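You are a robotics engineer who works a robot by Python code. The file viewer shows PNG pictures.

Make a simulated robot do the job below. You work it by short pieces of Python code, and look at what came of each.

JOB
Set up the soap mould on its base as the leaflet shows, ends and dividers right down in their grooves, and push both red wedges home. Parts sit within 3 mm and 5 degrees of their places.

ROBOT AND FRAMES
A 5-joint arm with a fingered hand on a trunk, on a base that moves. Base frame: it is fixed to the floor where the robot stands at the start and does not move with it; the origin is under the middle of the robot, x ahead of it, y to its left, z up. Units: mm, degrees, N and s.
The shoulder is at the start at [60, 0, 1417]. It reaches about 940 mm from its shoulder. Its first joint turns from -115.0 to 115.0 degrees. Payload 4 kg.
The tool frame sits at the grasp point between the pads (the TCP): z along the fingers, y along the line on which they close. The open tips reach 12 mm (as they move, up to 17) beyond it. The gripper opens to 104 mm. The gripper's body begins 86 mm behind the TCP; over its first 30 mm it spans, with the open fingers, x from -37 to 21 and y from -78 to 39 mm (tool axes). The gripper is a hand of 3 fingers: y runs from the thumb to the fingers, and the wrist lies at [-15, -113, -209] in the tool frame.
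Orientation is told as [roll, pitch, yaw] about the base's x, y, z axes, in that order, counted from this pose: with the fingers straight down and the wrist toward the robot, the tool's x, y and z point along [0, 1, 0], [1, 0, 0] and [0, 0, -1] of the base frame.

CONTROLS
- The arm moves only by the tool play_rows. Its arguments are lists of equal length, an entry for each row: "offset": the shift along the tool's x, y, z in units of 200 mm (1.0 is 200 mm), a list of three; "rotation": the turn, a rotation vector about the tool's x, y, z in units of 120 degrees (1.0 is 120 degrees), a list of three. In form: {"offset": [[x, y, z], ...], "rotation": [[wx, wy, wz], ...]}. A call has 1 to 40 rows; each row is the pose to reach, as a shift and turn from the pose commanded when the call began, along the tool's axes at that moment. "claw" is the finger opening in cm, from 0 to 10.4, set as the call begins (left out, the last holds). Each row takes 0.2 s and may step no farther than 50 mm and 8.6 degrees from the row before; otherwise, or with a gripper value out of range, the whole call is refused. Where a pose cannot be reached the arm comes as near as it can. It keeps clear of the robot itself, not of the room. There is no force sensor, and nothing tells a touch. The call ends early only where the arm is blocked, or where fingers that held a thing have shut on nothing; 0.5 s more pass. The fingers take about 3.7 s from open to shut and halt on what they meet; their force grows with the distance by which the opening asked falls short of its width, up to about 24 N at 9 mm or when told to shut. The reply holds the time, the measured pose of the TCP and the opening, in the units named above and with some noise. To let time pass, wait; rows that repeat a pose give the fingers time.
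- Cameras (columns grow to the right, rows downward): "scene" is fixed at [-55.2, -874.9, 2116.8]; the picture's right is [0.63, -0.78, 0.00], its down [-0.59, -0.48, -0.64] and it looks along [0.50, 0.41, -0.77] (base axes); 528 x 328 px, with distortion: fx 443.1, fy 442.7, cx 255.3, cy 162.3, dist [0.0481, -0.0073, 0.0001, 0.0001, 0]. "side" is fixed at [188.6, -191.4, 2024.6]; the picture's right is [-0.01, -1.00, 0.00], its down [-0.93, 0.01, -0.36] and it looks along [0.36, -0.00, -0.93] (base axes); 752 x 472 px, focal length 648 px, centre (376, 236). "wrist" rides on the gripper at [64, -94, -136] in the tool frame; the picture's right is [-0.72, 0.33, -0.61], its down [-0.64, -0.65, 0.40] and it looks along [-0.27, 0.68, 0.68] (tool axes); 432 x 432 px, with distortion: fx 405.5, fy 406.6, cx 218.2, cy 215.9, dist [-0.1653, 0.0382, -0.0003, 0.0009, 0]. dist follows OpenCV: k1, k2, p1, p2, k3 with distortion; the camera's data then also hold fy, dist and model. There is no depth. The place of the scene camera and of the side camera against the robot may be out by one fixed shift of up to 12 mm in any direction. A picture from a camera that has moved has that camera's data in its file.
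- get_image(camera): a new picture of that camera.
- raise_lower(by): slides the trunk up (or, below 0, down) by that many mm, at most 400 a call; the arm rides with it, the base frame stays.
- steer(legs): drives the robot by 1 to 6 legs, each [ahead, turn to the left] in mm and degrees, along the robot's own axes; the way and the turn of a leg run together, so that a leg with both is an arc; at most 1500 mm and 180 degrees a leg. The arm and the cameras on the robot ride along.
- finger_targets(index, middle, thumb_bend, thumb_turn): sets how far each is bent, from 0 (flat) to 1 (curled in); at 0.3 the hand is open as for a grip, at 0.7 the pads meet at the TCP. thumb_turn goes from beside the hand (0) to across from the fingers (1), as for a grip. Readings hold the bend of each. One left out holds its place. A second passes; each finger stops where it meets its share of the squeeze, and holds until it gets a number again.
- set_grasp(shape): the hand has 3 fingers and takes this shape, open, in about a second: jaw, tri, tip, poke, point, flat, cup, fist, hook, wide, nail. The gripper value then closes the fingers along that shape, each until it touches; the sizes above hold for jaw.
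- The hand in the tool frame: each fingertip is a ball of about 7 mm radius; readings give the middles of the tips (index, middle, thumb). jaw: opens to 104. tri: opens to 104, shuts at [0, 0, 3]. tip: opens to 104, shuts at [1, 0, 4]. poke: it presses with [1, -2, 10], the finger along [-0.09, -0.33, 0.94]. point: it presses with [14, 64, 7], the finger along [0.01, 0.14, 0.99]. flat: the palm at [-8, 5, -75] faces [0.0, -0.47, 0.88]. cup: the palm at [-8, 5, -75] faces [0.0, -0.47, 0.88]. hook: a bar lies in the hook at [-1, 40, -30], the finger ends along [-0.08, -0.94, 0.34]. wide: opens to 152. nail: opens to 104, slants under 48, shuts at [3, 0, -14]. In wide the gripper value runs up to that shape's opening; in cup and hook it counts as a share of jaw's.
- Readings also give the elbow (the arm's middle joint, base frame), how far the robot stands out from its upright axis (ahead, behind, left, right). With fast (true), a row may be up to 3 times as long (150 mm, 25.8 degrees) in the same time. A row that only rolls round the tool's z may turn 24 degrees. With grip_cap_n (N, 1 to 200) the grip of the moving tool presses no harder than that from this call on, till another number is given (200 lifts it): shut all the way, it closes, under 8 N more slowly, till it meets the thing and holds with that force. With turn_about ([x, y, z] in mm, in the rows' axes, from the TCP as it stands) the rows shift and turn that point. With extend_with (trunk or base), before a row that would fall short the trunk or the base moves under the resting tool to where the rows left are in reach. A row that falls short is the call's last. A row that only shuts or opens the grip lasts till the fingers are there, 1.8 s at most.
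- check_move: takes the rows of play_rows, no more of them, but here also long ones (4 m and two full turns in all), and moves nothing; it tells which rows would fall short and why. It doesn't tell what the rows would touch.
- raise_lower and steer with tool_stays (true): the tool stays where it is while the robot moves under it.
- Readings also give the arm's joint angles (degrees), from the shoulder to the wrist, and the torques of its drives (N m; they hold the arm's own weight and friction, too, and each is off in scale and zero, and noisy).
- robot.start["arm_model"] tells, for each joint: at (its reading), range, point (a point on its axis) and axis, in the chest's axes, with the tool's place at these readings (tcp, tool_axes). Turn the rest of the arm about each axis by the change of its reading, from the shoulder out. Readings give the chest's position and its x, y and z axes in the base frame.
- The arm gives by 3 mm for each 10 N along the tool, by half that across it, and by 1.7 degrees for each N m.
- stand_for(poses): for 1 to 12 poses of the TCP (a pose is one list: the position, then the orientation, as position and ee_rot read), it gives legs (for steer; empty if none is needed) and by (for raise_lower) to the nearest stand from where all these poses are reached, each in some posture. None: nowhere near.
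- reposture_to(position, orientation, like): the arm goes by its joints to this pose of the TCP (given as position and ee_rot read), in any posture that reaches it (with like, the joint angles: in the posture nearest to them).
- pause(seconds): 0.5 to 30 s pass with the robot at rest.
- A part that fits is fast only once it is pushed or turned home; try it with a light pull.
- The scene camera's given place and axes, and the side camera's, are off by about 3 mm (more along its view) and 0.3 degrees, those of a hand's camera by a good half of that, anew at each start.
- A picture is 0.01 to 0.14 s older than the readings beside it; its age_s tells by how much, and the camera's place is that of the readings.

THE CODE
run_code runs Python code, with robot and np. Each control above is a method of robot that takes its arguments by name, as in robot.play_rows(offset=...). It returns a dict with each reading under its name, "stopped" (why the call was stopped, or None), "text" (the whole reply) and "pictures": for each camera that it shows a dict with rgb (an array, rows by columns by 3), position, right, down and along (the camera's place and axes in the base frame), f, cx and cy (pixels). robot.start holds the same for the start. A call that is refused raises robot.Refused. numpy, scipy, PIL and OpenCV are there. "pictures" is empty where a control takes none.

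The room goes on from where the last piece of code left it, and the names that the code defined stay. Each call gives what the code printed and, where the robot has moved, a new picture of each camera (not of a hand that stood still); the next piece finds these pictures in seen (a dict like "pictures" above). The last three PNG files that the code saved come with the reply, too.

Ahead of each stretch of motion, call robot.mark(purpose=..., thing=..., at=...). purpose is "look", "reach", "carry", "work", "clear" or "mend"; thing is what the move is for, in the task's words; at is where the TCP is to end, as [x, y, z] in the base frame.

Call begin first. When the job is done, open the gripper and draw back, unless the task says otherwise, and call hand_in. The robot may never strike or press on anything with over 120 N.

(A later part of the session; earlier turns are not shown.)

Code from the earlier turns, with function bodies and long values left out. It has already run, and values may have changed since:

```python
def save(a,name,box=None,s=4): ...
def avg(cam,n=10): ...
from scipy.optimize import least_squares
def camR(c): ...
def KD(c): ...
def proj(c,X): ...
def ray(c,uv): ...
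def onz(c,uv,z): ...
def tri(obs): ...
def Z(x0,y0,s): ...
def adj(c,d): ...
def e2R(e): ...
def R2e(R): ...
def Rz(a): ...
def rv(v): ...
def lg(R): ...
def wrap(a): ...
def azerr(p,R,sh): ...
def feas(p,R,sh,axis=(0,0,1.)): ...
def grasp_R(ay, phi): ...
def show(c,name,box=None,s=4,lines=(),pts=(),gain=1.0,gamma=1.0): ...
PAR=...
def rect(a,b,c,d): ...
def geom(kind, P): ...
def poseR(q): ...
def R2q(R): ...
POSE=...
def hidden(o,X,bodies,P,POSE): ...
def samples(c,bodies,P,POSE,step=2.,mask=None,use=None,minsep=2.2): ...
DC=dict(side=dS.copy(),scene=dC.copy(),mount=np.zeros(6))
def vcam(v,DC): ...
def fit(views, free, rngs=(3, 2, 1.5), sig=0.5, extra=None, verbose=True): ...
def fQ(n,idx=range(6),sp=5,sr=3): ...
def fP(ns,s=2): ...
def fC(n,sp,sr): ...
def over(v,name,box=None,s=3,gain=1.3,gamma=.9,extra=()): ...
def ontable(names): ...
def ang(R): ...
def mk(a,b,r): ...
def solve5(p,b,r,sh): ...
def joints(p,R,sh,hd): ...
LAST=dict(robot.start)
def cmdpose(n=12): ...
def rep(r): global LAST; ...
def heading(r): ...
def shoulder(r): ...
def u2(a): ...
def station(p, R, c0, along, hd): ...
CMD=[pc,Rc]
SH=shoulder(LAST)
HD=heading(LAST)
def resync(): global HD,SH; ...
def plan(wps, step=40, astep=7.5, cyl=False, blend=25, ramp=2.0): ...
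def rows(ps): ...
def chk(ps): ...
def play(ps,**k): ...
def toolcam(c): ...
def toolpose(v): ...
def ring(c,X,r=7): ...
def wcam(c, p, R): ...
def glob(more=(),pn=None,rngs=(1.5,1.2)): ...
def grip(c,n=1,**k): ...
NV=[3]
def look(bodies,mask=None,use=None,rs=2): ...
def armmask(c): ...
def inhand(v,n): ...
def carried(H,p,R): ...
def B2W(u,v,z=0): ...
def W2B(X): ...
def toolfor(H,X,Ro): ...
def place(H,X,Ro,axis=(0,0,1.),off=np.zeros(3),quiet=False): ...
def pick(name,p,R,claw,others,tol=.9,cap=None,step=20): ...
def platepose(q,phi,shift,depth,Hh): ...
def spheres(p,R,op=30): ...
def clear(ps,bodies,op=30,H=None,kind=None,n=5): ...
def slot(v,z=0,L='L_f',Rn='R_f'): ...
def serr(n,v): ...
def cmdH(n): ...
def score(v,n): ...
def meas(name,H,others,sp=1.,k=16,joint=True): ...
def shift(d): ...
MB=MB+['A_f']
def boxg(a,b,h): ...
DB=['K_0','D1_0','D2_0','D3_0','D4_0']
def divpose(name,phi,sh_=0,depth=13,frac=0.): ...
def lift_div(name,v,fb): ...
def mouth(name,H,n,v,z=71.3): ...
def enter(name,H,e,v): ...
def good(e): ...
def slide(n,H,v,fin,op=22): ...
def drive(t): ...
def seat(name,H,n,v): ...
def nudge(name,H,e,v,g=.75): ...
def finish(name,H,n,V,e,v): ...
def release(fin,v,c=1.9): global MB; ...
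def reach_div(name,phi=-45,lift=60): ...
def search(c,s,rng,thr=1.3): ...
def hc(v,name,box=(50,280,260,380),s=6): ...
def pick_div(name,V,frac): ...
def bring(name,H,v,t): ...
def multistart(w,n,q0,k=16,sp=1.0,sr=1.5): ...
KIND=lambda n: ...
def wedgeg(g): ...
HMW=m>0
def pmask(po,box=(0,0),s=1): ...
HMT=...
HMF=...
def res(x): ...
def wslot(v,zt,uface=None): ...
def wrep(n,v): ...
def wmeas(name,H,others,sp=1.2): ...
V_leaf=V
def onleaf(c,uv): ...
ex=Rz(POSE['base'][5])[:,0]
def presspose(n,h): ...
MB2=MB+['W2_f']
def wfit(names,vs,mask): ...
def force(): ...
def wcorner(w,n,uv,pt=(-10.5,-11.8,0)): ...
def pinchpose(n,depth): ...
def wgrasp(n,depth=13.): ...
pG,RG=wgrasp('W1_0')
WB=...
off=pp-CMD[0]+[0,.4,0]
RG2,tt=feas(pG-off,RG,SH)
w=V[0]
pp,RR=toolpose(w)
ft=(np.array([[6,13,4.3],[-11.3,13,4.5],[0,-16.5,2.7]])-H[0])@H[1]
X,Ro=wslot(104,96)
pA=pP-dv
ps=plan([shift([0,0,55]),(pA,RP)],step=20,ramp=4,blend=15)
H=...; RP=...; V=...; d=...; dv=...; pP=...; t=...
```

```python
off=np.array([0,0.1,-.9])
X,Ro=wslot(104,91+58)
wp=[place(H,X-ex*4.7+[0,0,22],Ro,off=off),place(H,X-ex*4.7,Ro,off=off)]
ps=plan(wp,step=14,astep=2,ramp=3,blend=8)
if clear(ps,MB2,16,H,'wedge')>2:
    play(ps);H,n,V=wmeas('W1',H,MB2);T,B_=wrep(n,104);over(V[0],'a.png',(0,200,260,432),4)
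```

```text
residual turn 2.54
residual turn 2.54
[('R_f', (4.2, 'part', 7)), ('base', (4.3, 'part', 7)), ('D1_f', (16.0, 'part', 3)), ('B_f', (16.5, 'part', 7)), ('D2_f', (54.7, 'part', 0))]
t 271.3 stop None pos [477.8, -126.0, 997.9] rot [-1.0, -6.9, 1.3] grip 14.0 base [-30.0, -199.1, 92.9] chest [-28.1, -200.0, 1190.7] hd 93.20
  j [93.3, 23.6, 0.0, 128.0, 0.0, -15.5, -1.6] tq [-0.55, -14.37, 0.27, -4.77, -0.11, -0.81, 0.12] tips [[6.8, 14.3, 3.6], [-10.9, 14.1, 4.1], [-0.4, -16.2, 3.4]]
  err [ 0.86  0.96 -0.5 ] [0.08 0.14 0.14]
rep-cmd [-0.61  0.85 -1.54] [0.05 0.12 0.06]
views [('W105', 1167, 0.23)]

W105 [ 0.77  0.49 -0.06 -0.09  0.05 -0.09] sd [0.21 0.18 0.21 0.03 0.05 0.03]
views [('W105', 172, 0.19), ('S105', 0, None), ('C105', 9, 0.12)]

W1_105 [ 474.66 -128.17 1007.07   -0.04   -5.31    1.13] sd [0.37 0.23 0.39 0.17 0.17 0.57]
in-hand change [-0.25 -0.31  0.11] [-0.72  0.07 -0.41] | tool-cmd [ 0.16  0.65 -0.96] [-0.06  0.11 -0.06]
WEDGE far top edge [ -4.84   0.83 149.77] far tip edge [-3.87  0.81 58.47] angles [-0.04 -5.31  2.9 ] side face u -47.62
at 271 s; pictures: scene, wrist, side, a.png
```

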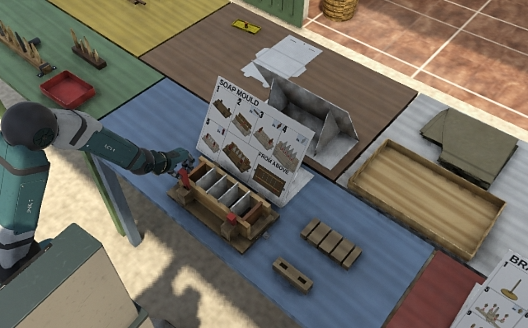

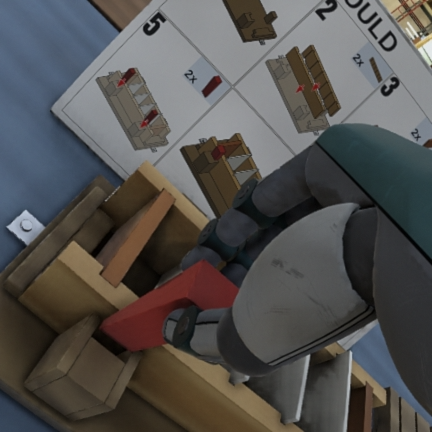

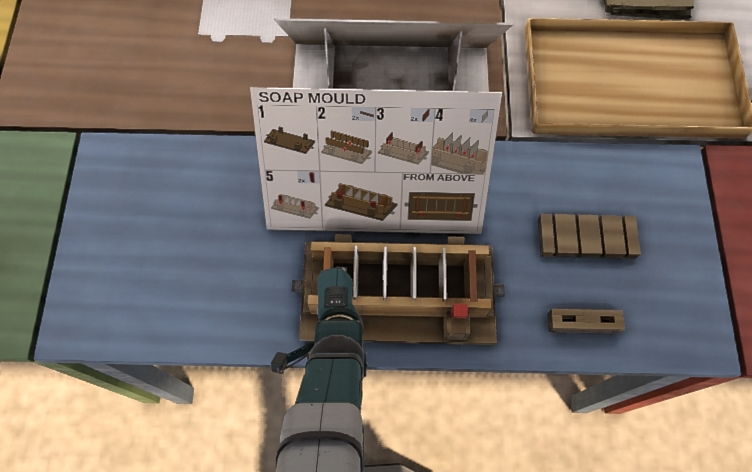

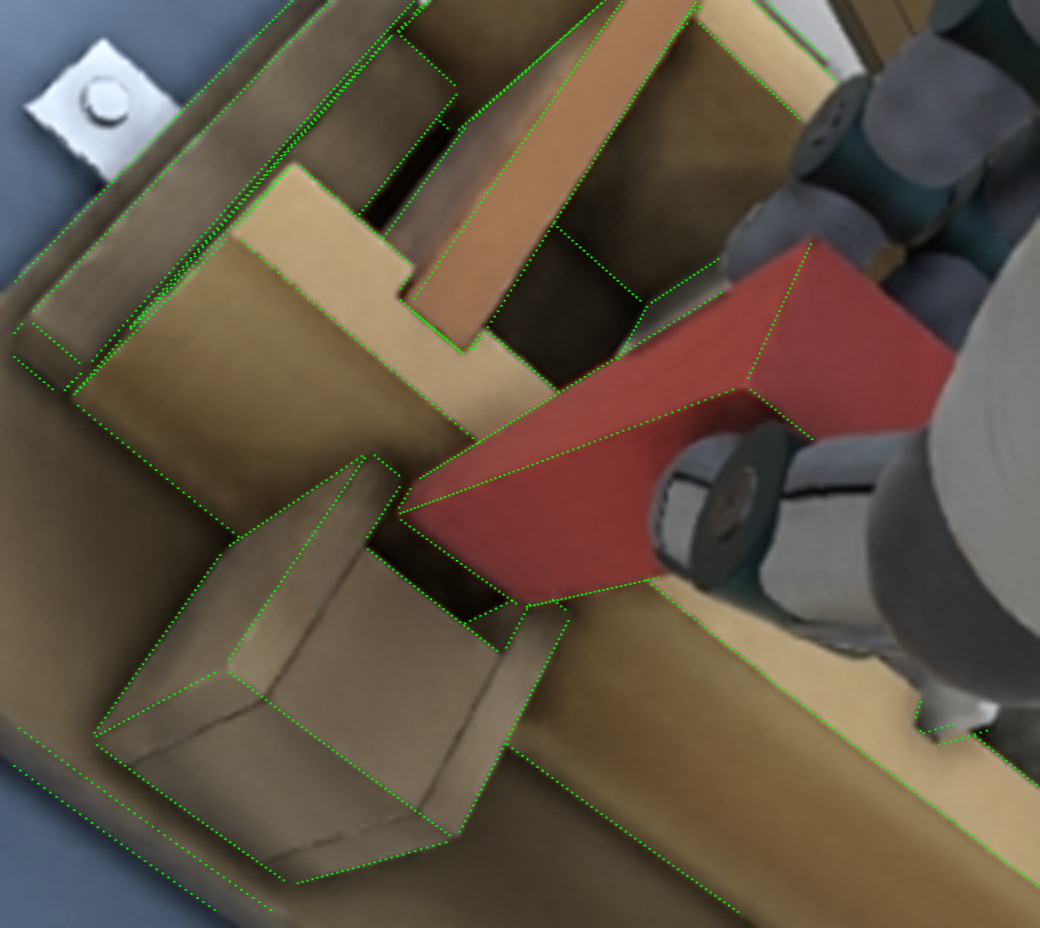

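```python
tq0=np.array(LAST['joint torques'])
play([shift([0,-.6,-1]),shift([0,-.8,-3]),shift([.2,-.8,-6]),shift([.5,-.8,-11])])
H,n,V=wmeas('W1',H,MB2);T,B_=wrep(n,104)
if B_[2]<50:
    tq0=np.array(LAST['joint torques'])
    du=-.8-T[0];dvv=.3-T[1];dz=93.3-T[2]
    ps=plan([shift([du*.65,dvv*.8,dz*.75]),shift([du,dvv,dz])],step=8,ramp=3,blend=3)
    if clear(ps,MB2,16)>2:
        play(ps);force()
        POSE['W1_f']=carried(H,CMD[0]+[0,0,0],CMD[1]);MB2=MB+['W2_f','W1_f']
        V=wfit(['W1_f'],[104],HMF)
over(V[0],'a.png',(0,200,260,432),4)
```

```text
t 272.5 stop None pos [477.4, -127.4, 986.4] rot [-1.1, -6.9, 1.3] grip 13.6 base [-30.0, -199.1, 92.9] chest [-28.5, -200.0, 1190.7] hd 93.20
  j [93.4, 25.3, 0.0, 128.0, 0.0, -17.2, -1.7] tq [-0.13, -13.4, 0.15, -4.63, -0.05, -0.61, 0.05] tips [[6.1, 13.4, 4.5], [-10.9, 14.1, 4.1], [-0.4, -16.2, 3.4]]
  err [-0.04  0.36 -1.  ] [-0.02  0.13  0.22]
rep-cmd [-0.71  0.88 -0.94] [0.11 0.03 0.1 ]
views [('W106', 1137, 0.22)]

W106 [ 0.3   0.2  -0.06 -0.17  0.09 -0.09] sd [0.21 0.18 0.21 0.03 0.05 0.03]
views [('W106', 105, 0.26), ('S106', 0, None), ('C106', 11, 0.48)]

W1_106 [ 474.43 -129.39  996.11   -0.09   -4.76   -0.51] sd [0.46 0.28 0.54 0.29 0.23 0.79]
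in-hand change [-0.07 -0.27  0.29] [ 0.58 -0.17  1.56] | tool-cmd [-0.33  0.3  -0.61] [-0.12  0.11 -0.04]
WEDGE far top edge [ -5.01  -0.7  138.71] far tip edge [-4.91 -0.83 47.4 ] angles [-0.09 -4.76  1.27] side face u -47.62
[('R_f', (3.5, 'index', 8)), ('B_f', (7.5, 'index', 8)), ('D1_f', (8.5, 'middle', 8)), ('base', (15.6, 'thumb', 8)), ('D2_f', (60.6, 'middle', 8))]
t 274.6 stop None pos [481.0, -125.4, 943.6] rot [-1.0, -7.0, 1.3] grip 12.6 base [-30.0, -199.1, 92.9] chest [-28.4, -199.9, 1190.7] hd 93.20
  j [93.2, 32.7, 0.0, 126.6, 0.0, -23.3, -1.5] tq [-0.02, -14.3, 0.26, -3.4, -0.04, -0.47, 0.04] tips [[5.3, 11.3, 2.7], [-9.9, 11.3, 3.0], [0.0, -12.2, 2.4]]
  err [-0.65  1.36  1.61] [0.08 0.04 0.12]
force up, out [-4.02  4.07] per joint [-1.76  4.11  1.02]
rep-cmd [-1.09  1.9   0.37] [ 0.03 -0.03  0.06]
views [('W107', 769, 0.22), ('S107', 561, 0.18), ('C107', 264, 0.1)]

W107 [-0.5   1.08  0.45 -0.08  0.05 -0.1 ] sd [0.24 0.31 0.29 0.07 0.07 0.06]
R_f [ 494.52 -233.15  858.82    0.01    0.04   -1.73] sd [0.19 0.17 0.06]
L_f [ 594.06 -236.66  858.95    0.05    0.04  178.27] sd [0.12 0.06]
W1_f [ 478.76 -128.81  950.67   -0.01   -4.7    -0.41] sd [0.59 0.41 0.8  0.59 0.65 0.65]
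WEDGE far top edge [-0.57  0.03 93.26] far tip edge [-0.58  0.02  1.95] angles [-0.01 -4.7   1.36] side face u -47.74
tool-cmd [-1.21  1.74  0.64] [-0.07  0.04 -0.07] R_f [-39.78  -0.01   0.55] L_f [59.81 -0.44  0.68]
[[ 12.25   9.36 -10.49]
 [ 12.66  -5.84 -10.52]
 [-11.1    3.44 -11.04]]
at 275 s; pictures: scene, wrist, side, a.png
```

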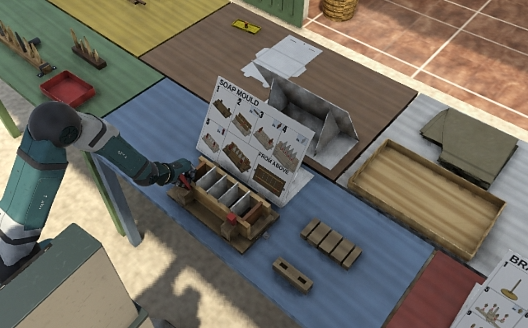

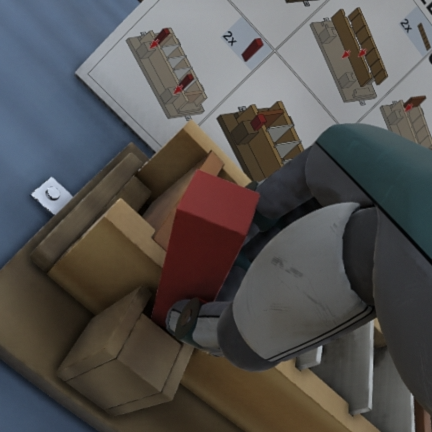

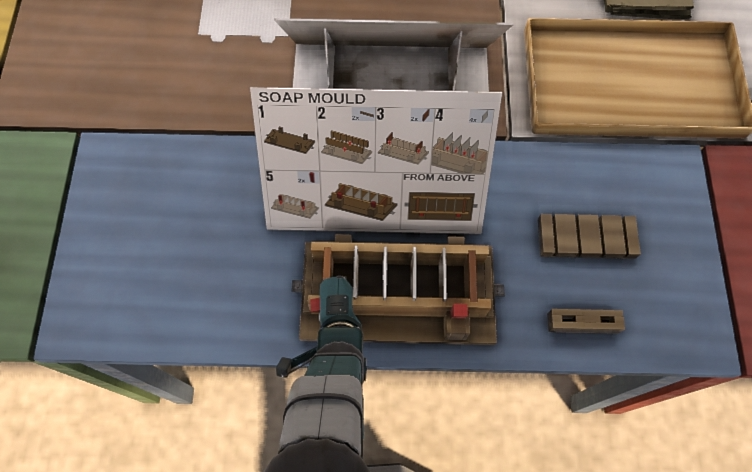

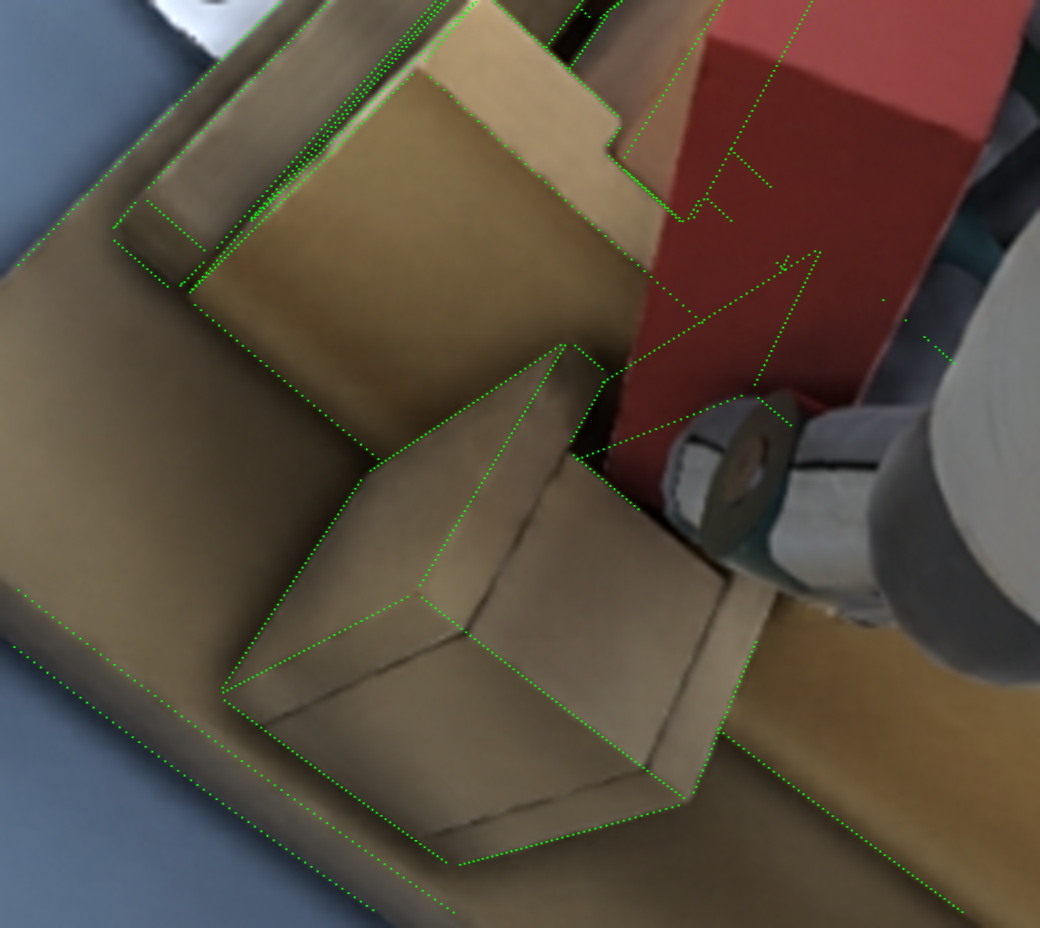

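```python
w=V[0];V_mis=V
HMT2=pmask([(1040,205),(965,310),(930,405),(810,410),(780,385),(720,398),(675,435),(658,490),(700,555),(790,600),(870,630),(920,640),(970,680),(1040,690)],(0,200),4)|pmask([(258,250),(300,205),(300,140),(330,118),(380,122),(432,170),(432,432),(420,425),(392,375),(378,328),(300,365),(258,372)])
c=vcam(w,DC)
uv=np.array([(198,170),(259,191),(245.3,235.3),(176,209)],float)
def res(q):
    P_=lambda x:q[:3]+np.array(x)@poseR(q).T
    a=proj(c,P_([[10.5,11.8,0],[10.5,-11.8,0],[-10.5,-11.8,0],[-10.5,11.8,0],[-3,11.8,-91],[-3,-11.8,-91]]))
    dl=lambda p,A,B:np.cross(B-A,np.array(p)-A)/np.linalg.norm(B-A)
    return np.r_[(a[:4]-uv).ravel(),dl((151,317),a[3],a[4]),dl((214.3,300.5),a[2],a[5])]
s=least_squares(res,np.array([475,-105,1000,-20,-5,0.]));print(s.x,s.fun)
POSE['W1_m']=s.x.copy();MB2=MB+['W2_f']
for v in V: v['bodies']=MB2+['W1_m']
w['mask']=HMT2
fit([dict(w,use=['base','L_f','R_f','B_f'],mask=HMT2|HMF)],fC(w['id'],1,.12))
fit([dict(w,use=['W1_m']),dict(V[1],use=['W1_m']),dict(V[2],use=['W1_m'])],fQ('W1_m',sp=2,sr=3),rngs=(2,1.5,1))
def wcorners(n,v):
    q=POSE[n];Rq=poseR(q)
    for nm,x in dict(tip_nl=[-3,11.8,-91],tip_nr=[-3,-11.8,-91],tip_fl=[3,11.8,-91],tip_fr=[3,-11.8,-91],top=[0,0,0]).items(): print(nm,W2B(q[:3]+Rq@x)-[0,v,0])
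wcorners('W1_m',104);H=inhand(w,'W1_m');print((np.array(LAST['fingertips'])-H[0])@H[1])
over(w,'a.png',(50,140,300,420),4);over(V[2],'b.png',(160,150,220,210),14);over(V[1],'c.png',(285,270,365,345),10)
```

```text
[474.12 -94.02 991.4  -27.15  -5.01   4.52] [-1.5  -1.17  0.04  1.84  0.81  0.03  0.51 -0.48  0.96 -0.88]
views [('W107', 829, 0.24)]

W107 [-0.52  0.89  0.45 -0.05  0.05 -0.07] sd [0.17 0.24 0.19 0.05 0.05 0.04]
views [('W107', 180, 0.22), ('S107', 2, 0.19), ('C107', 0, None)]

W1_m [472.66 -93.7  992.61 -26.93  -4.17   4.02] sd [0.34 0.13 0.26 0.17 0.26 0.46]
tip_nl [-59.58   4.48  47.88]
tip_nr [-58.23 -16.53  58.54]
tip_fl [-53.63   5.08  48.31]
tip_fr [-52.28 -15.93  58.98]
top [-65.96  34.69 134.34]
[[ 13.61  -0.43 -59.16]
 [ 12.86 -13.99 -65.99]
 [-10.11  -3.76 -61.69]]
at 275 s; pictures: a.png, b.png, c.png
```

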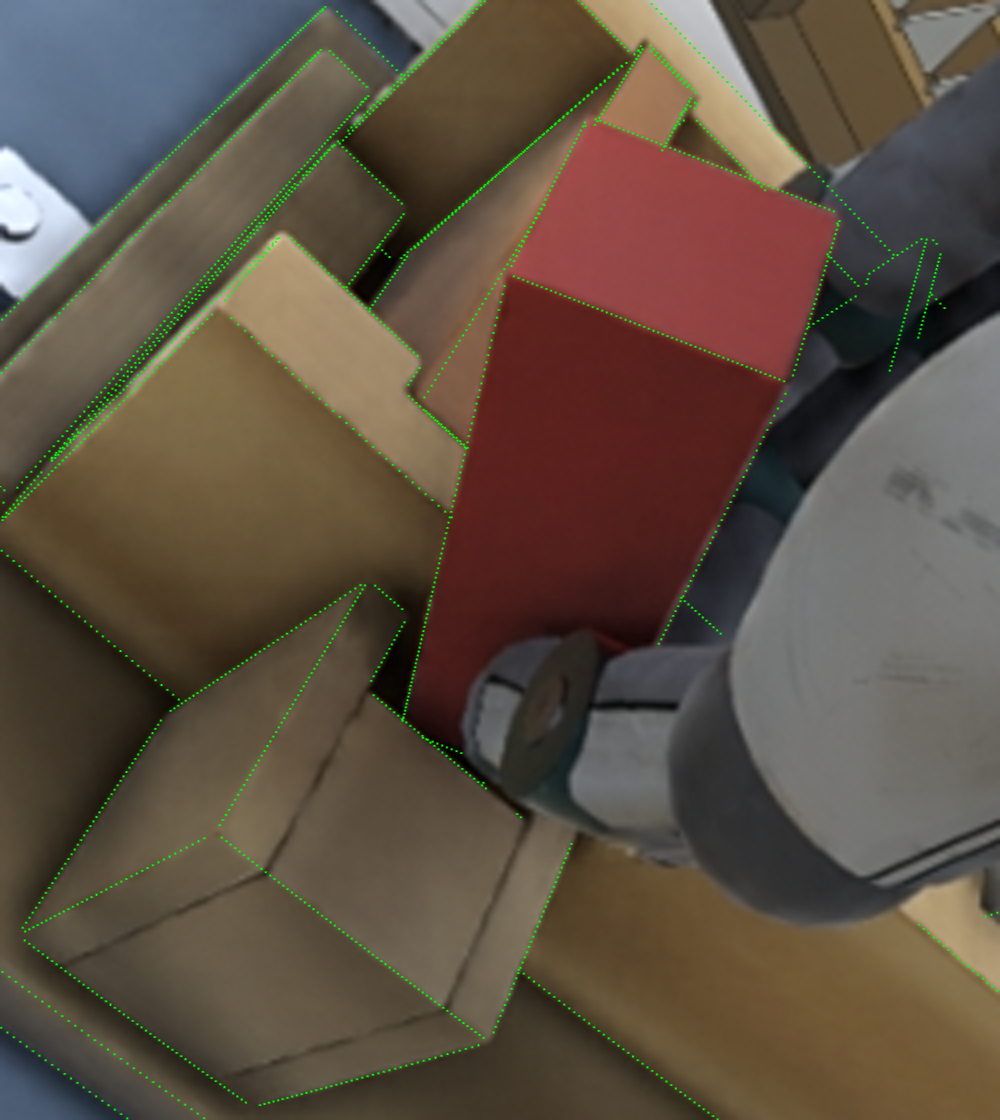

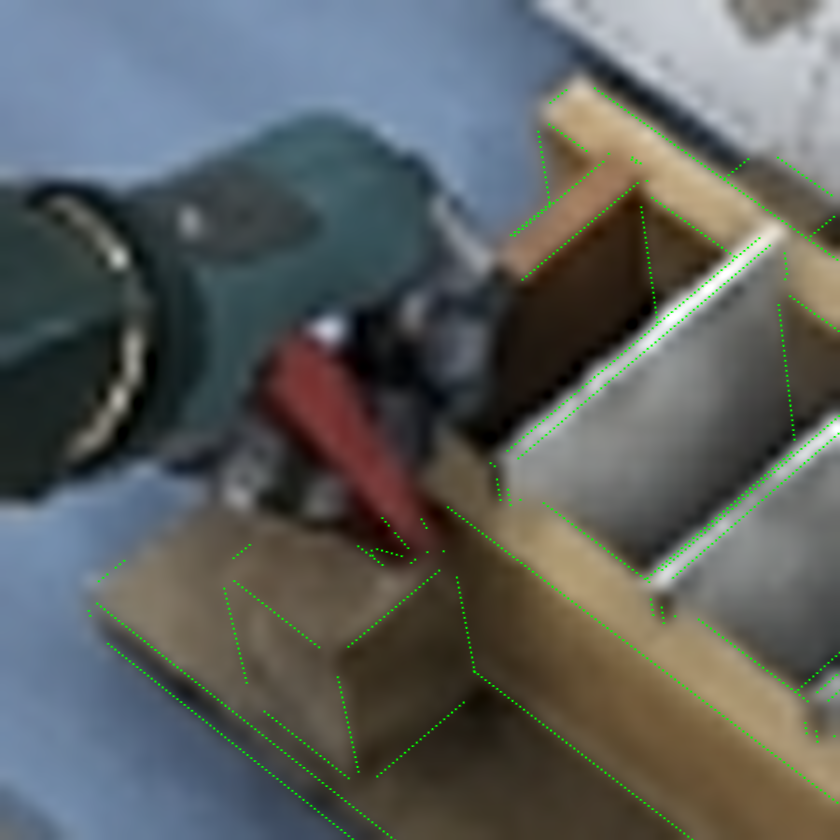

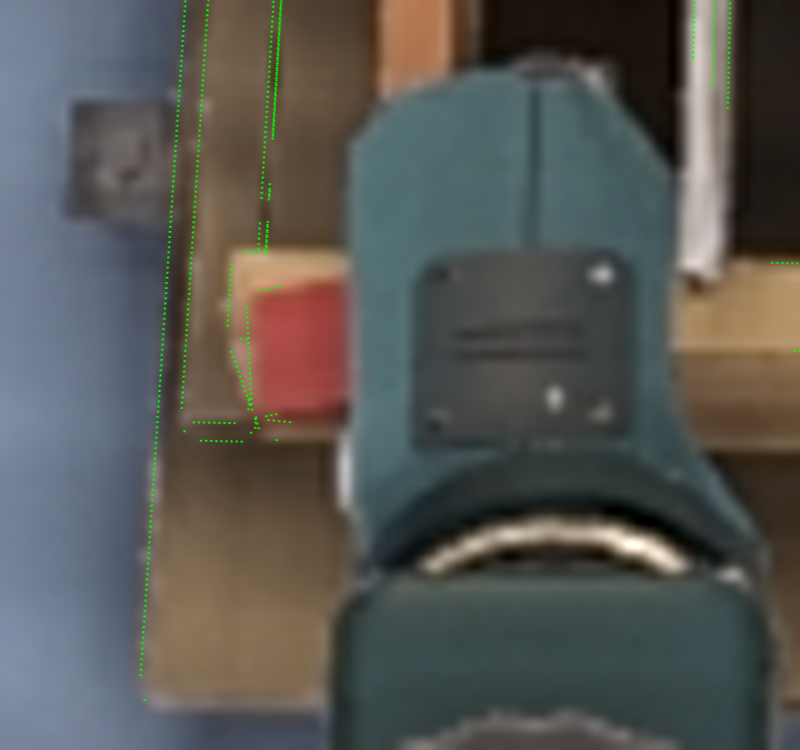

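```python
PAR['wl']=93.3;PAR['wa']=PAR['wb']=4.6
fit([dict(w,use=['W1_m'])],fQ('W1_m',sp=2,sr=3),rngs=(1.5,1));H=inhand(w,'W1_m')
off=toolpose(w)[0]-CMD[0];print('off',off)
def wmarg(q,v=104,pr=True):
    Rq=poseR(q);L=PAR['wl'];out=[]
    for sx,sy in[(-1,1),(-1,-1),(1,1),(1,-1)]:
        a=W2B(q[:3]+Rq@[3*sx,11.8*sy,-L])-[0,v,0];b=W2B(q[:3]+Rq@[10.5*sx,11.8*sy,0])-[0,v,0]
        out.append([a]+[a+(b-a)*(z-a[2])/(b[2]-a[2]) for z in (54.8,69.95)])
    o=np.array(out)
    m=dict(left=13.2-o[:,1,1].max(),right=o[:,1,1].min()+13.2,righttip=o[:,0,1].min()+13.2,back=o[:,1,0].min()+63.2,side=-47.6-o[:,:,0].max(),zl=o[[0,2],0,2].mean(),zr=o[[1,3],0,2].mean())
    if pr: print({k:round(float(x),1) for k,x in m.items()},R2q(Rz(POSE['base'][5]).T@Rq).round(1))
    return m
wmarg(POSE['W1_m'])
a0,b0,r0=ang(CMD[1]);tipH=H[0]+H[1]@[0,0,-PAR['wl']]
def tippose(tip,b,r,o=np.array([-.3,.7,-.8])):
    X=B2W(tip[0],104+tip[1],tip[2]);p=X.copy()
    for i in range(6): R=solve5(p,b,r,SH);p=X-R@tipH-o
    return p,R
tip0=W2B(POSE['W1_m'][:3]+poseR(POSE['W1_m'])@[0,0,-PAR['wl']])-[0,104,0];print(tip0,b0,r0)
for dr,db in[(15,0),(20,0),(20,1.5),(25,0),(25,2),(30,2)]:
    p,R=tippose([-55,.8,54],b0+db,r0+dr);print(dr,db,p-CMD[0]);wmarg(carried(H,p+[-.3,.7,-.8],R));clear([(p+[0,-7,-6],R)],MB2,10,n=3)
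```

```text
views [('W107', 176, 0.21)]

W1_m [472.61 -93.68 992.66 -26.94  -4.29   4.03] sd [0.35 0.14 0.26 0.17 0.26 0.46]
off [-1.18  1.69  0.61]
{'left': 4.8, 'right': -5.2, 'righttip': -4.3, 'back': 2.1, 'side': 4.2, 'zl': 46.1, 'zr': 56.8} [-26.9  -4.3   5.8]
[-55.54  -6.72  51.45] 45.95347558469698 -1.544777141850457
15 0 [1.31 2.45 5.31]
{'left': -0.5, 'right': 1.6, 'righttip': 2.4, 'back': 4.0, 'side': 2.0, 'zl': 50.7, 'zr': 57.3} [-16.5  -4.   -6.4]
[('R_f', (0.6, 'middle', 0)), ('D1_f', (1.0, 'middle', 0)), ('B_f', (12.6, 'index', 0))]
20 0 [1.5  0.35 5.5 ]
{'left': -0.4, 'right': 1.7, 'righttip': 2.2, 'back': 3.1, 'side': 1.0, 'zl': 51.3, 'zr': 56.7} [-13.   -3.5 -10.8]
[('D1_f', (-1.1, 'middle', 0)), ('R_f', (0.1, 'middle', 0)), ('B_f', (15.2, 'index', 0))]
20 1.5 [2.4  0.33 5.49]
{'left': -0.3, 'right': 1.7, 'righttip': 2.2, 'back': 3.1, 'side': 0.5, 'zl': 51.3, 'zr': 56.7} [-13.3  -2.  -10.8]
[('D1_f', (-1.7, 'middle', 0)), ('R_f', (-0.2, 'middle', 0)), ('B_f', (15.0, 'index', 0))]
25 0 [ 1.53 -1.76  5.57]
{'left': -0.2, 'right': 1.8, 'righttip': 2.0, 'back': 2.3, 'side': 0.0, 'zl': 52.0, 'zr': 56.0} [ -9.6  -2.7 -15. ]
[('D1_f', (-1.9, 'middle', 0)), ('R_f', (-0.6, 'middle', 0)), ('base', (15.2, 'middle', 0))]
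25 2 [ 2.73 -1.8   5.54]
{'left': -0.2, 'right': 1.8, 'righttip': 2.0, 'back': 2.3, 'side': -0.6, 'zl': 51.9, 'zr': 56.1} [-10.2  -0.7 -15. ]
[('D1_f', (-3.0, 'middle', 0)), ('R_f', (-1.0, 'middle', 0)), ('base', (15.1, 'middle', 0))]
30 2 [ 2.59 -3.92  5.49]
{'left': 0.0, 'right': 1.9, 'righttip': 2.0, 'back': 1.5, 'side': -1.4, 'zl': 52.6, 'zr': 55.4} [ -7.    0.2 -19.2]
[('D1_f', (-2.7, 'middle', 0)), ('R_f', (-1.8, 'middle', 0)), ('base', (14.2, 'middle', 0))]
at 275 s; pictures: none, as the robot has not moved
```

```python
tip1=np.array([-55.8,0.,54.])
ps=[shift([-.4,.5,2.2])]
for s_ in (.08,.2,.36,.54,.72,.87,.96,1.):
    tp=tip0+(tip1-tip0)*[s_,s_**1.3,s_]+[0,0,1.2*(1-s_)]
    ps.append(tippose(tp,b0-.5*s_,r0+20*s_))
for p,R in ps: wmarg(carried(H,p+[-.3,.7,-.8],R))
robot.mark(purpose='mend',thing='second red wedge',at=list(ps[-1][0]))
def wmeas2(H,k=0):
    n=f'W1_{NV[0]}';POSE[n]=carried(H,*CMD)
    V=look(MB2+[n],mask=HMT2|HMF);w=V[0]
    fit([dict(w,use=['base','L_f','R_f','B_f'])],fC(w['id'],1.2,.12),rngs=(3,2,1.2))
    POSE[n]=carried(H,*toolpose(w));w['mask']=HMT2
    fit([dict(w,use=[n])],fQ(n,sp=1,sr=2),rngs=(5,3,2,1.5,1))
    H2=inhand(w,n);p,R=toolpose(w)
    print('in-hand change',H2[0]-H[0],lg(H2[1]@H[1].T),'| tool-cmd',p-CMD[0],lg(R@CMD[1].T));print((np.array(LAST['fingertips'])-H2[0])@H2[1])
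    m=wmarg(POSE[n]);over(w,'a.png',(50,140,300,420),4)
    return H2,n,V,m
if clear(ps,MB2,10)>1:
    play(ps);H,n,V,m=wmeas2(H)
```

```text
{'left': 5.7, 'right': -6.0, 'righttip': -4.8, 'back': 2.7, 'side': 3.6, 'zl': 46.9, 'zr': 57.6} [-26.9  -4.3   5.9]
{'left': 5.5, 'right': -5.5, 'righttip': -4.1, 'back': 2.7, 'side': 4.4, 'zl': 47.6, 'zr': 57.9} [-25.8  -4.4   4.6]
{'left': 5.3, 'right': -4.8, 'righttip': -3.6, 'back': 3.2, 'side': 4.9, 'zl': 48.1, 'zr': 57.7} [-24.1  -4.5   2.5]
{'left': 4.6, 'right': -3.9, 'righttip': -2.7, 'back': 3.9, 'side': 4.5, 'zl': 48.7, 'zr': 57.5} [-21.9  -4.6  -0.2]
{'left': 3.6, 'right': -2.7, 'righttip': -1.8, 'back': 3.9, 'side': 3.7, 'zl': 49.5, 'zr': 57.3} [-19.4  -4.6  -3.2]
{'left': 2.5, 'right': -1.4, 'righttip': -0.7, 'back': 3.3, 'side': 2.9, 'zl': 50.2, 'zr': 57.0} [-16.8  -4.4  -6.3]
{'left': 1.4, 'right': -0.2, 'righttip': 0.4, 'back': 2.7, 'side': 2.3, 'zl': 50.8, 'zr': 56.8} [-14.8  -4.2  -8.7]
{'left': 0.7, 'right': 0.6, 'righttip': 1.1, 'back': 2.4, 'side': 2.0, 'zl': 51.2, 'zr': 56.7} [-13.5  -4.  -10.2]
{'left': 0.4, 'right': 0.9, 'righttip': 1.4, 'back': 2.3, 'side': 1.9, 'zl': 51.4, 'zr': 56.6} [-12.9  -3.9 -10.9]
[('R_f', (5.3, 'index', 0)), ('D1_f', (6.1, 'middle', 8)), ('B_f', (9.7, 'index', 0)), ('base', (18.2, 'thumb', 0)), ('D2_f', (53.3, 'middle', 8))]
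t 276.8 stop None pos [482.4, -127.3, 946.3] rot [12.9, -6.0, -16.0] grip 9.2 base [-30.0, -199.1, 92.9] chest [-28.3, -200.1, 1190.7] hd 93.20
  j [94.5, 32.6, 0.0, 127.8, 0.0, -25.1, 18.4] tq [-0.66, -16.19, 0.06, -4.39, -0.06, -0.74, 0.01] tips [[5.5, 9.6, 5.0], [-9.9, 10.9, 4.1], [-1.5, -12.2, 2.6]]
  err [ 0.37 -0.12 -1.19] [-0.03 -0.11  0.09]
rep-cmd [-0.8   1.62 -1.44] [ 0.01 -0.31 -0.04]
views [('W108', 961, 0.26)]

W108 [ 0.18  0.15 -0.72 -0.02 -0.01  0.02] sd [0.19 0.27 0.18 0.06 0.05 0.04]
views [('W108', 173, 0.3)]

W1_108 [ 480.14 -105.82 1001.51  -14.32   -3.11   -7.7 ] sd [0.32 0.15 0.3  0.2  0.19 0.62]
in-hand change [ 0.48 -0.72  1.19] [ 1.94 -0.97 -4.67] | tool-cmd [ 0.17  0.92 -1.14] [-0.02 -0.17 -0.  ]
[[ 12.39  -0.07 -60.42]
 [ 11.59 -14.29 -66.5 ]
 [-10.26  -3.98 -61.73]]
{'left': 0.9, 'right': 0.6, 'righttip': 0.9, 'back': 3.4, 'side': 2.6, 'zl': 50.1, 'zr': 55.9} [-14.3  -3.1  -5.9]
at 277 s; pictures: scene, wrist, side, a.png
```

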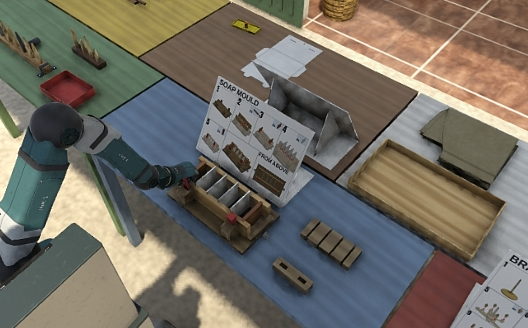

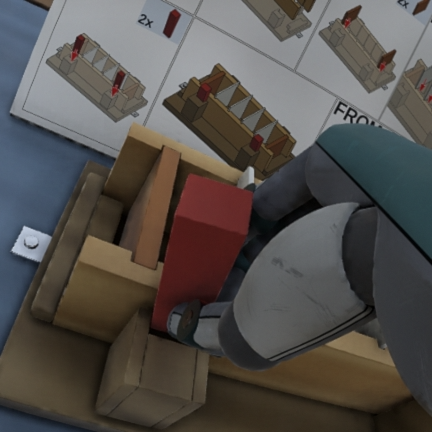

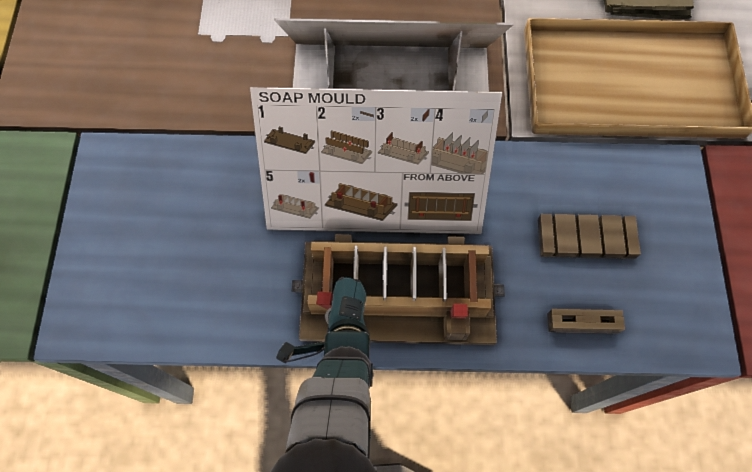

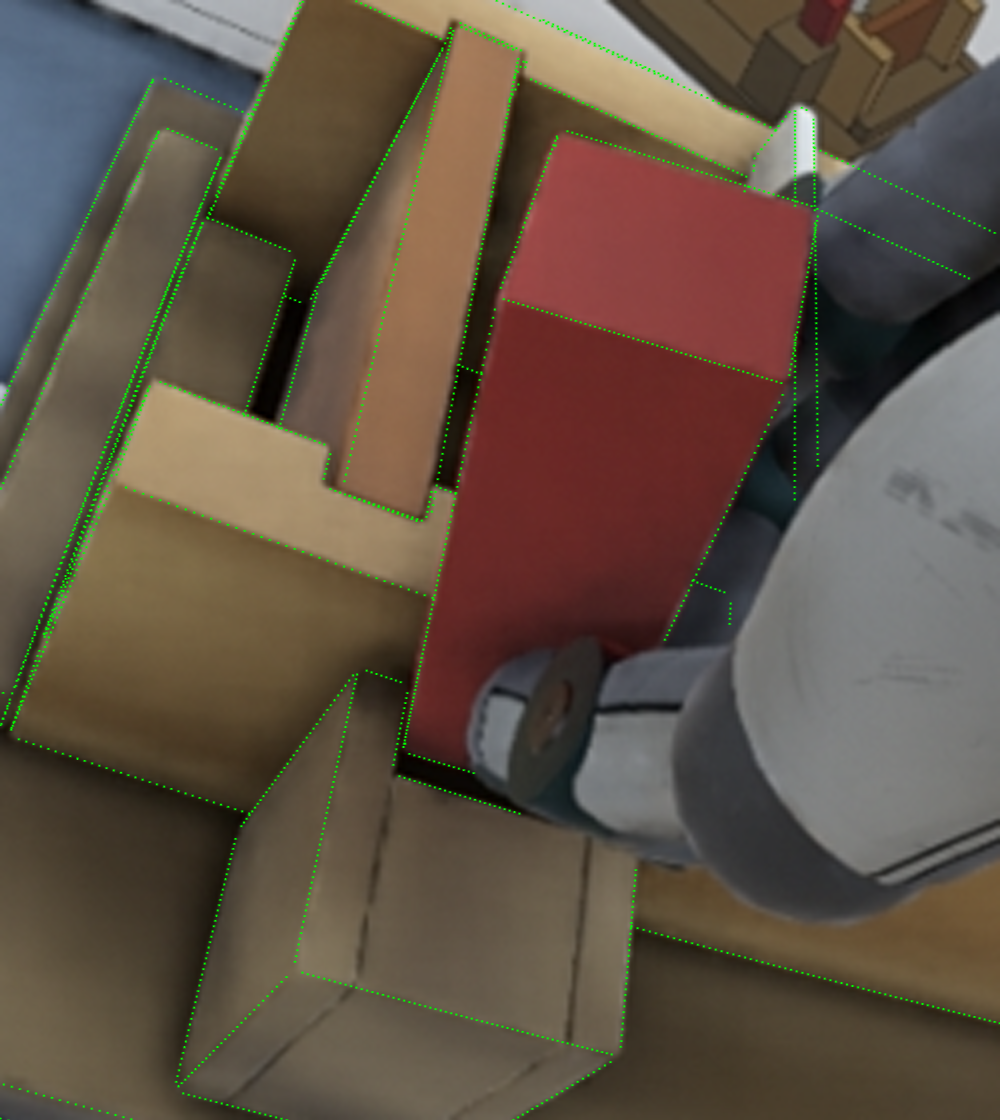

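```python
tq0=np.array(LAST['joint torques'])
play([shift([0,.5,-.7]),shift([0,.6,-2]),shift([0,.3,-3.5]),shift([0,0,-4.8])]);force()
H,n,V,m=wmeas2(H)
```

```text
t 277.9 stop None pos [482.9, -126.3, 943.8] rot [12.8, -6.1, -16.0] grip 7.2 base [-30.0, -199.1, 92.9] chest [-28.4, -200.1, 1190.7] hd 93.20
  j [94.6, 33.3, 0.0, 127.6, 0.0, -25.6, 18.3] tq [-0.33, -14.34, -0.08, -3.82, -0.07, -0.66, 0.05] tips [[5.5, 10.6, 3.9], [-12.6, 10.9, 3.7], [0.0, -11.6, 3.0]]
  err [0.87 0.88 1.11] [-0.16 -0.18  0.08]
force up, out [ 4.01 -2.05] per joint [3.6  1.91 0.55]
rep-cmd [ 0.4   0.62 -0.54] [-0.13 -0.36  0.07]
views [('W109', 1006, 0.28)]

W109 [-0.23  0.11 -0.19 -0.02 -0.02 -0.01] sd [0.18 0.27 0.18 0.06 0.05 0.04]
views [('W109', 169, 0.14)]

W1_109 [ 481.55 -105.6   997.85  -14.97   -1.32   -7.05] sd [0.29 0.12 0.25 0.16 0.17 0.49]
in-hand change [1.07 0.88 0.28] [ 1.83 -0.79 -0.29] | tool-cmd [ 0.47  0.25 -0.03] [-0.09 -0.2   0.02]
[[ 13.91  -1.31 -59.31]
 [ 11.75 -17.33 -67.46]
 [ -8.78  -2.72 -61.95]]
{'left': 0.4, 'right': 1.0, 'righttip': 0.5, 'back': 2.0, 'side': 3.2, 'zl': 46.4, 'zr': 52.5} [-15.   -1.3  -5.3]
at 278 s; pictures: scene, wrist, side, a.png
```

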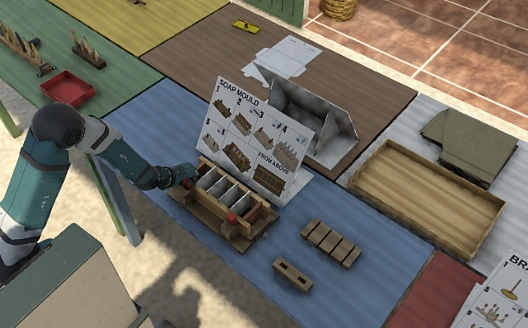

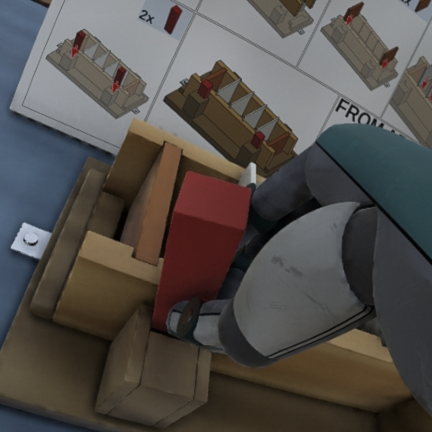

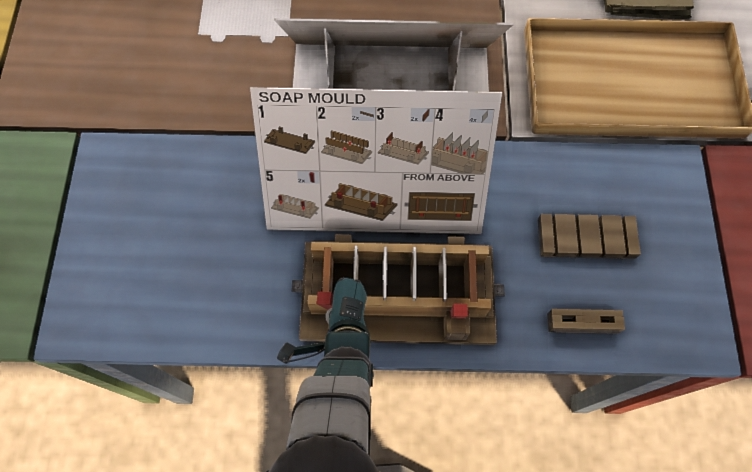

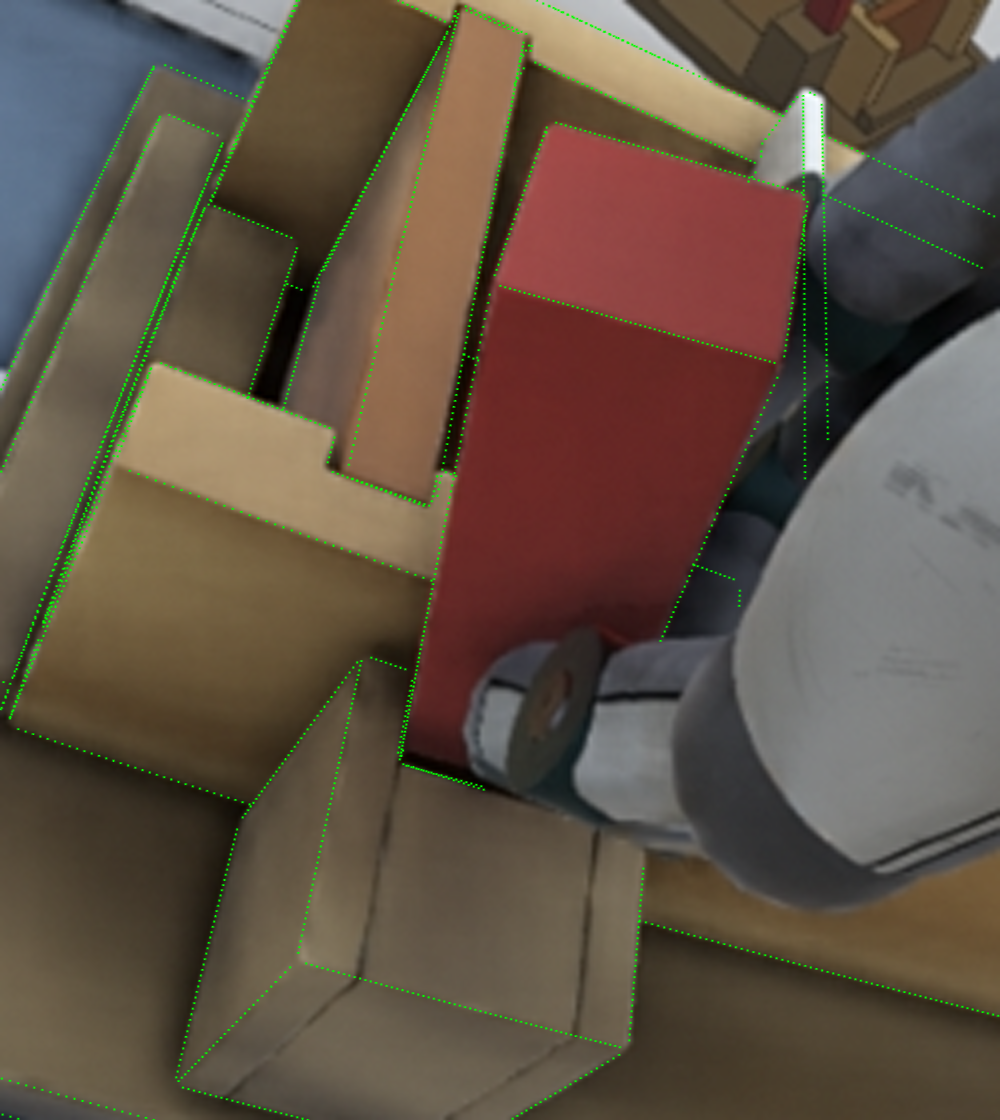

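```python
w=V[0];c=dict(vcam(w,DC));c['rgb']=avg('wrist',16)['rgb']
q=POSE[n];P_=lambda x:q[:3]+np.array(x)@poseR(q).T
show(c,'a.png',(140,305,190,350),20,gain=3,gamma=.8,pts=[P_([-3,y,-L]) for L in (88,90,92,94) for y in (11.8,5)])
cs=dict(vcam(V[2],DC));cs['rgb']=avg('scene',30)['rgb']
ln=[(B2W(-63.2,104-13.2,54.8),B2W(-50.8,104-13.2,54.8),(0,255,255)),(B2W(-89.6,104-19.9,54.8),B2W(-50.8,104-19.9,54.8),(0,255,255))]
show(cs,'b.png',(175,168,205,198),30,gain=2.2,gamma=.9,lines=ln,pts=[P_([x,-11.8,-93.3]) for x in(-3,3)]+[P_([x,-11.8,0]) for x in(-10.5,10.5)])
print(V[0]['id'])
```

```text
W109
at 278 s; pictures: a.png, b.png
```

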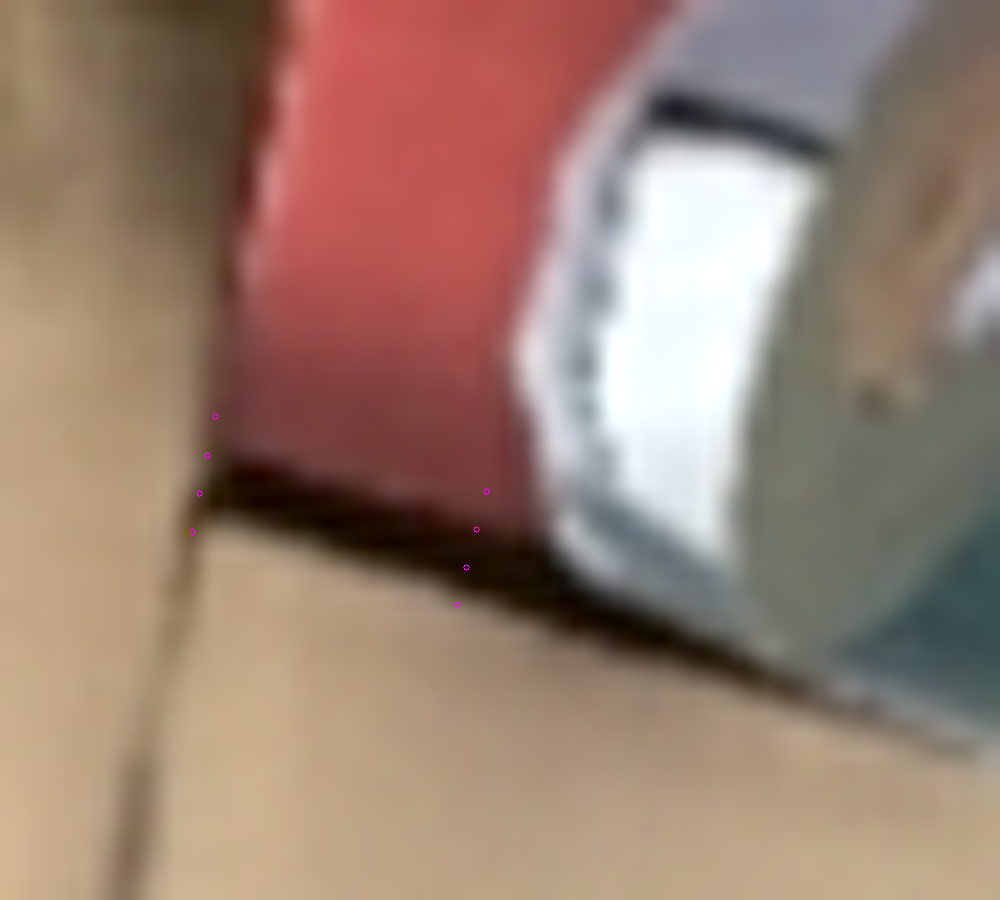

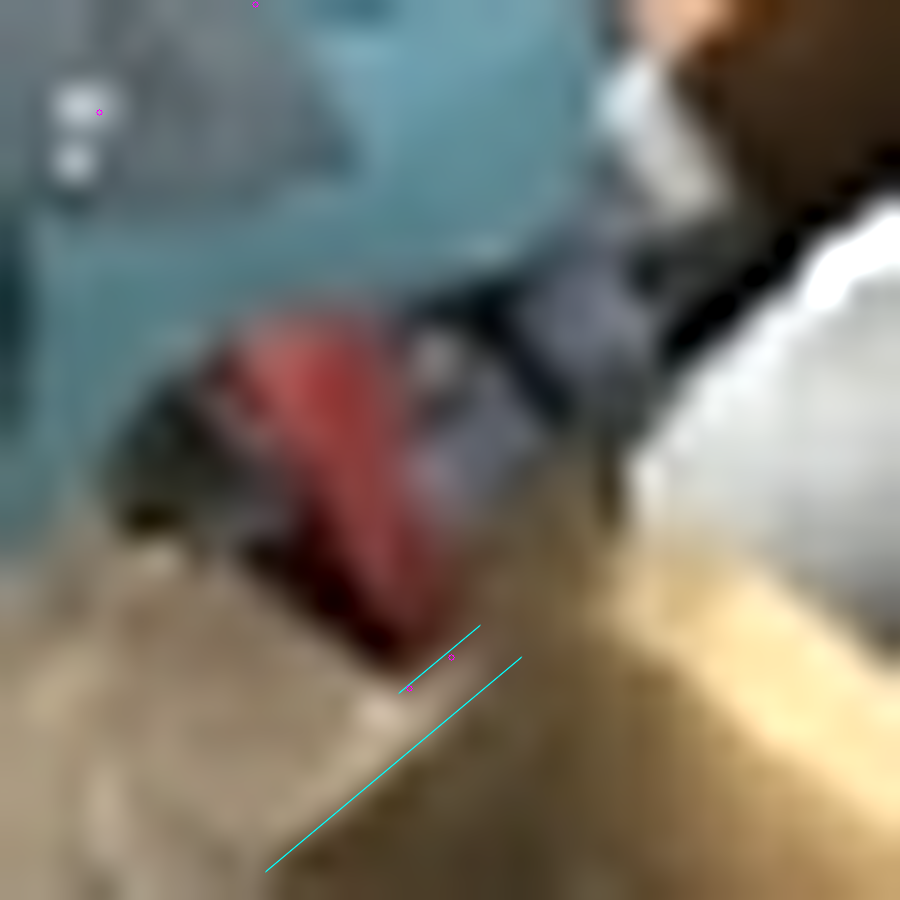

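```python
wm=V_mis[0]
PAR['wl']=91.
vs=[dict(wm,use=['W1_m'],mask=HMT2),dict(w,use=[n],mask=HMT2),dict(V_leaf[0],use=['W2_86'],mask=HMT)]
fr=fQ('W1_m',sp=3,sr=3)+fQ(n,sp=3,sr=3)+fQ('W2_86',sp=3,sr=3)+fP('wl wt wa wb',2)
fit(vs,fr,rngs=(1.,.8,.8),extra=lambda:[(PAR['wa']-PAR['wb'])*10])
wmarg(POSE['W1_m']);wmarg(POSE[n])
over(vs[0],'a.png',(130,160,280,350),5);over(vs[1],'b.png',(130,160,280,350),5)
```

```text
views [('W107', 181, 0.22), ('W109', 177, 0.15), ('W86', 141, 0.18)]
wl=90.32(1.35) wt=20.94(0.30) wa=4.65(0.37) wb=4.65(0.37)
W1_m [472.43 -93.62 992.77 -26.93  -4.09   4.  ] sd [0.46 0.17 0.33 0.18 0.59 0.58]
W1_109 [ 481.71 -105.65  997.71  -14.96   -1.53   -6.83] sd [0.39 0.15 0.33 0.18 0.63 0.49]
W2_86 [ 469.65 -320.61 1050.97    0.67   -3.56   -2.07] sd [0.93 0.53 1.07 0.39 0.59 0.73]
{'left': 4.9, 'right': -5.2, 'righttip': -3.0, 'back': 1.8, 'side': 5.0, 'zl': 48.9, 'zr': 59.5} [-26.9  -4.1   5.8]
{'left': 0.4, 'right': 1.0, 'righttip': 1.2, 'back': 2.9, 'side': 2.9, 'zl': 49.2, 'zr': 55.3} [-15.   -1.5  -5.1]
at 278 s; pictures: a.png, b.png
```

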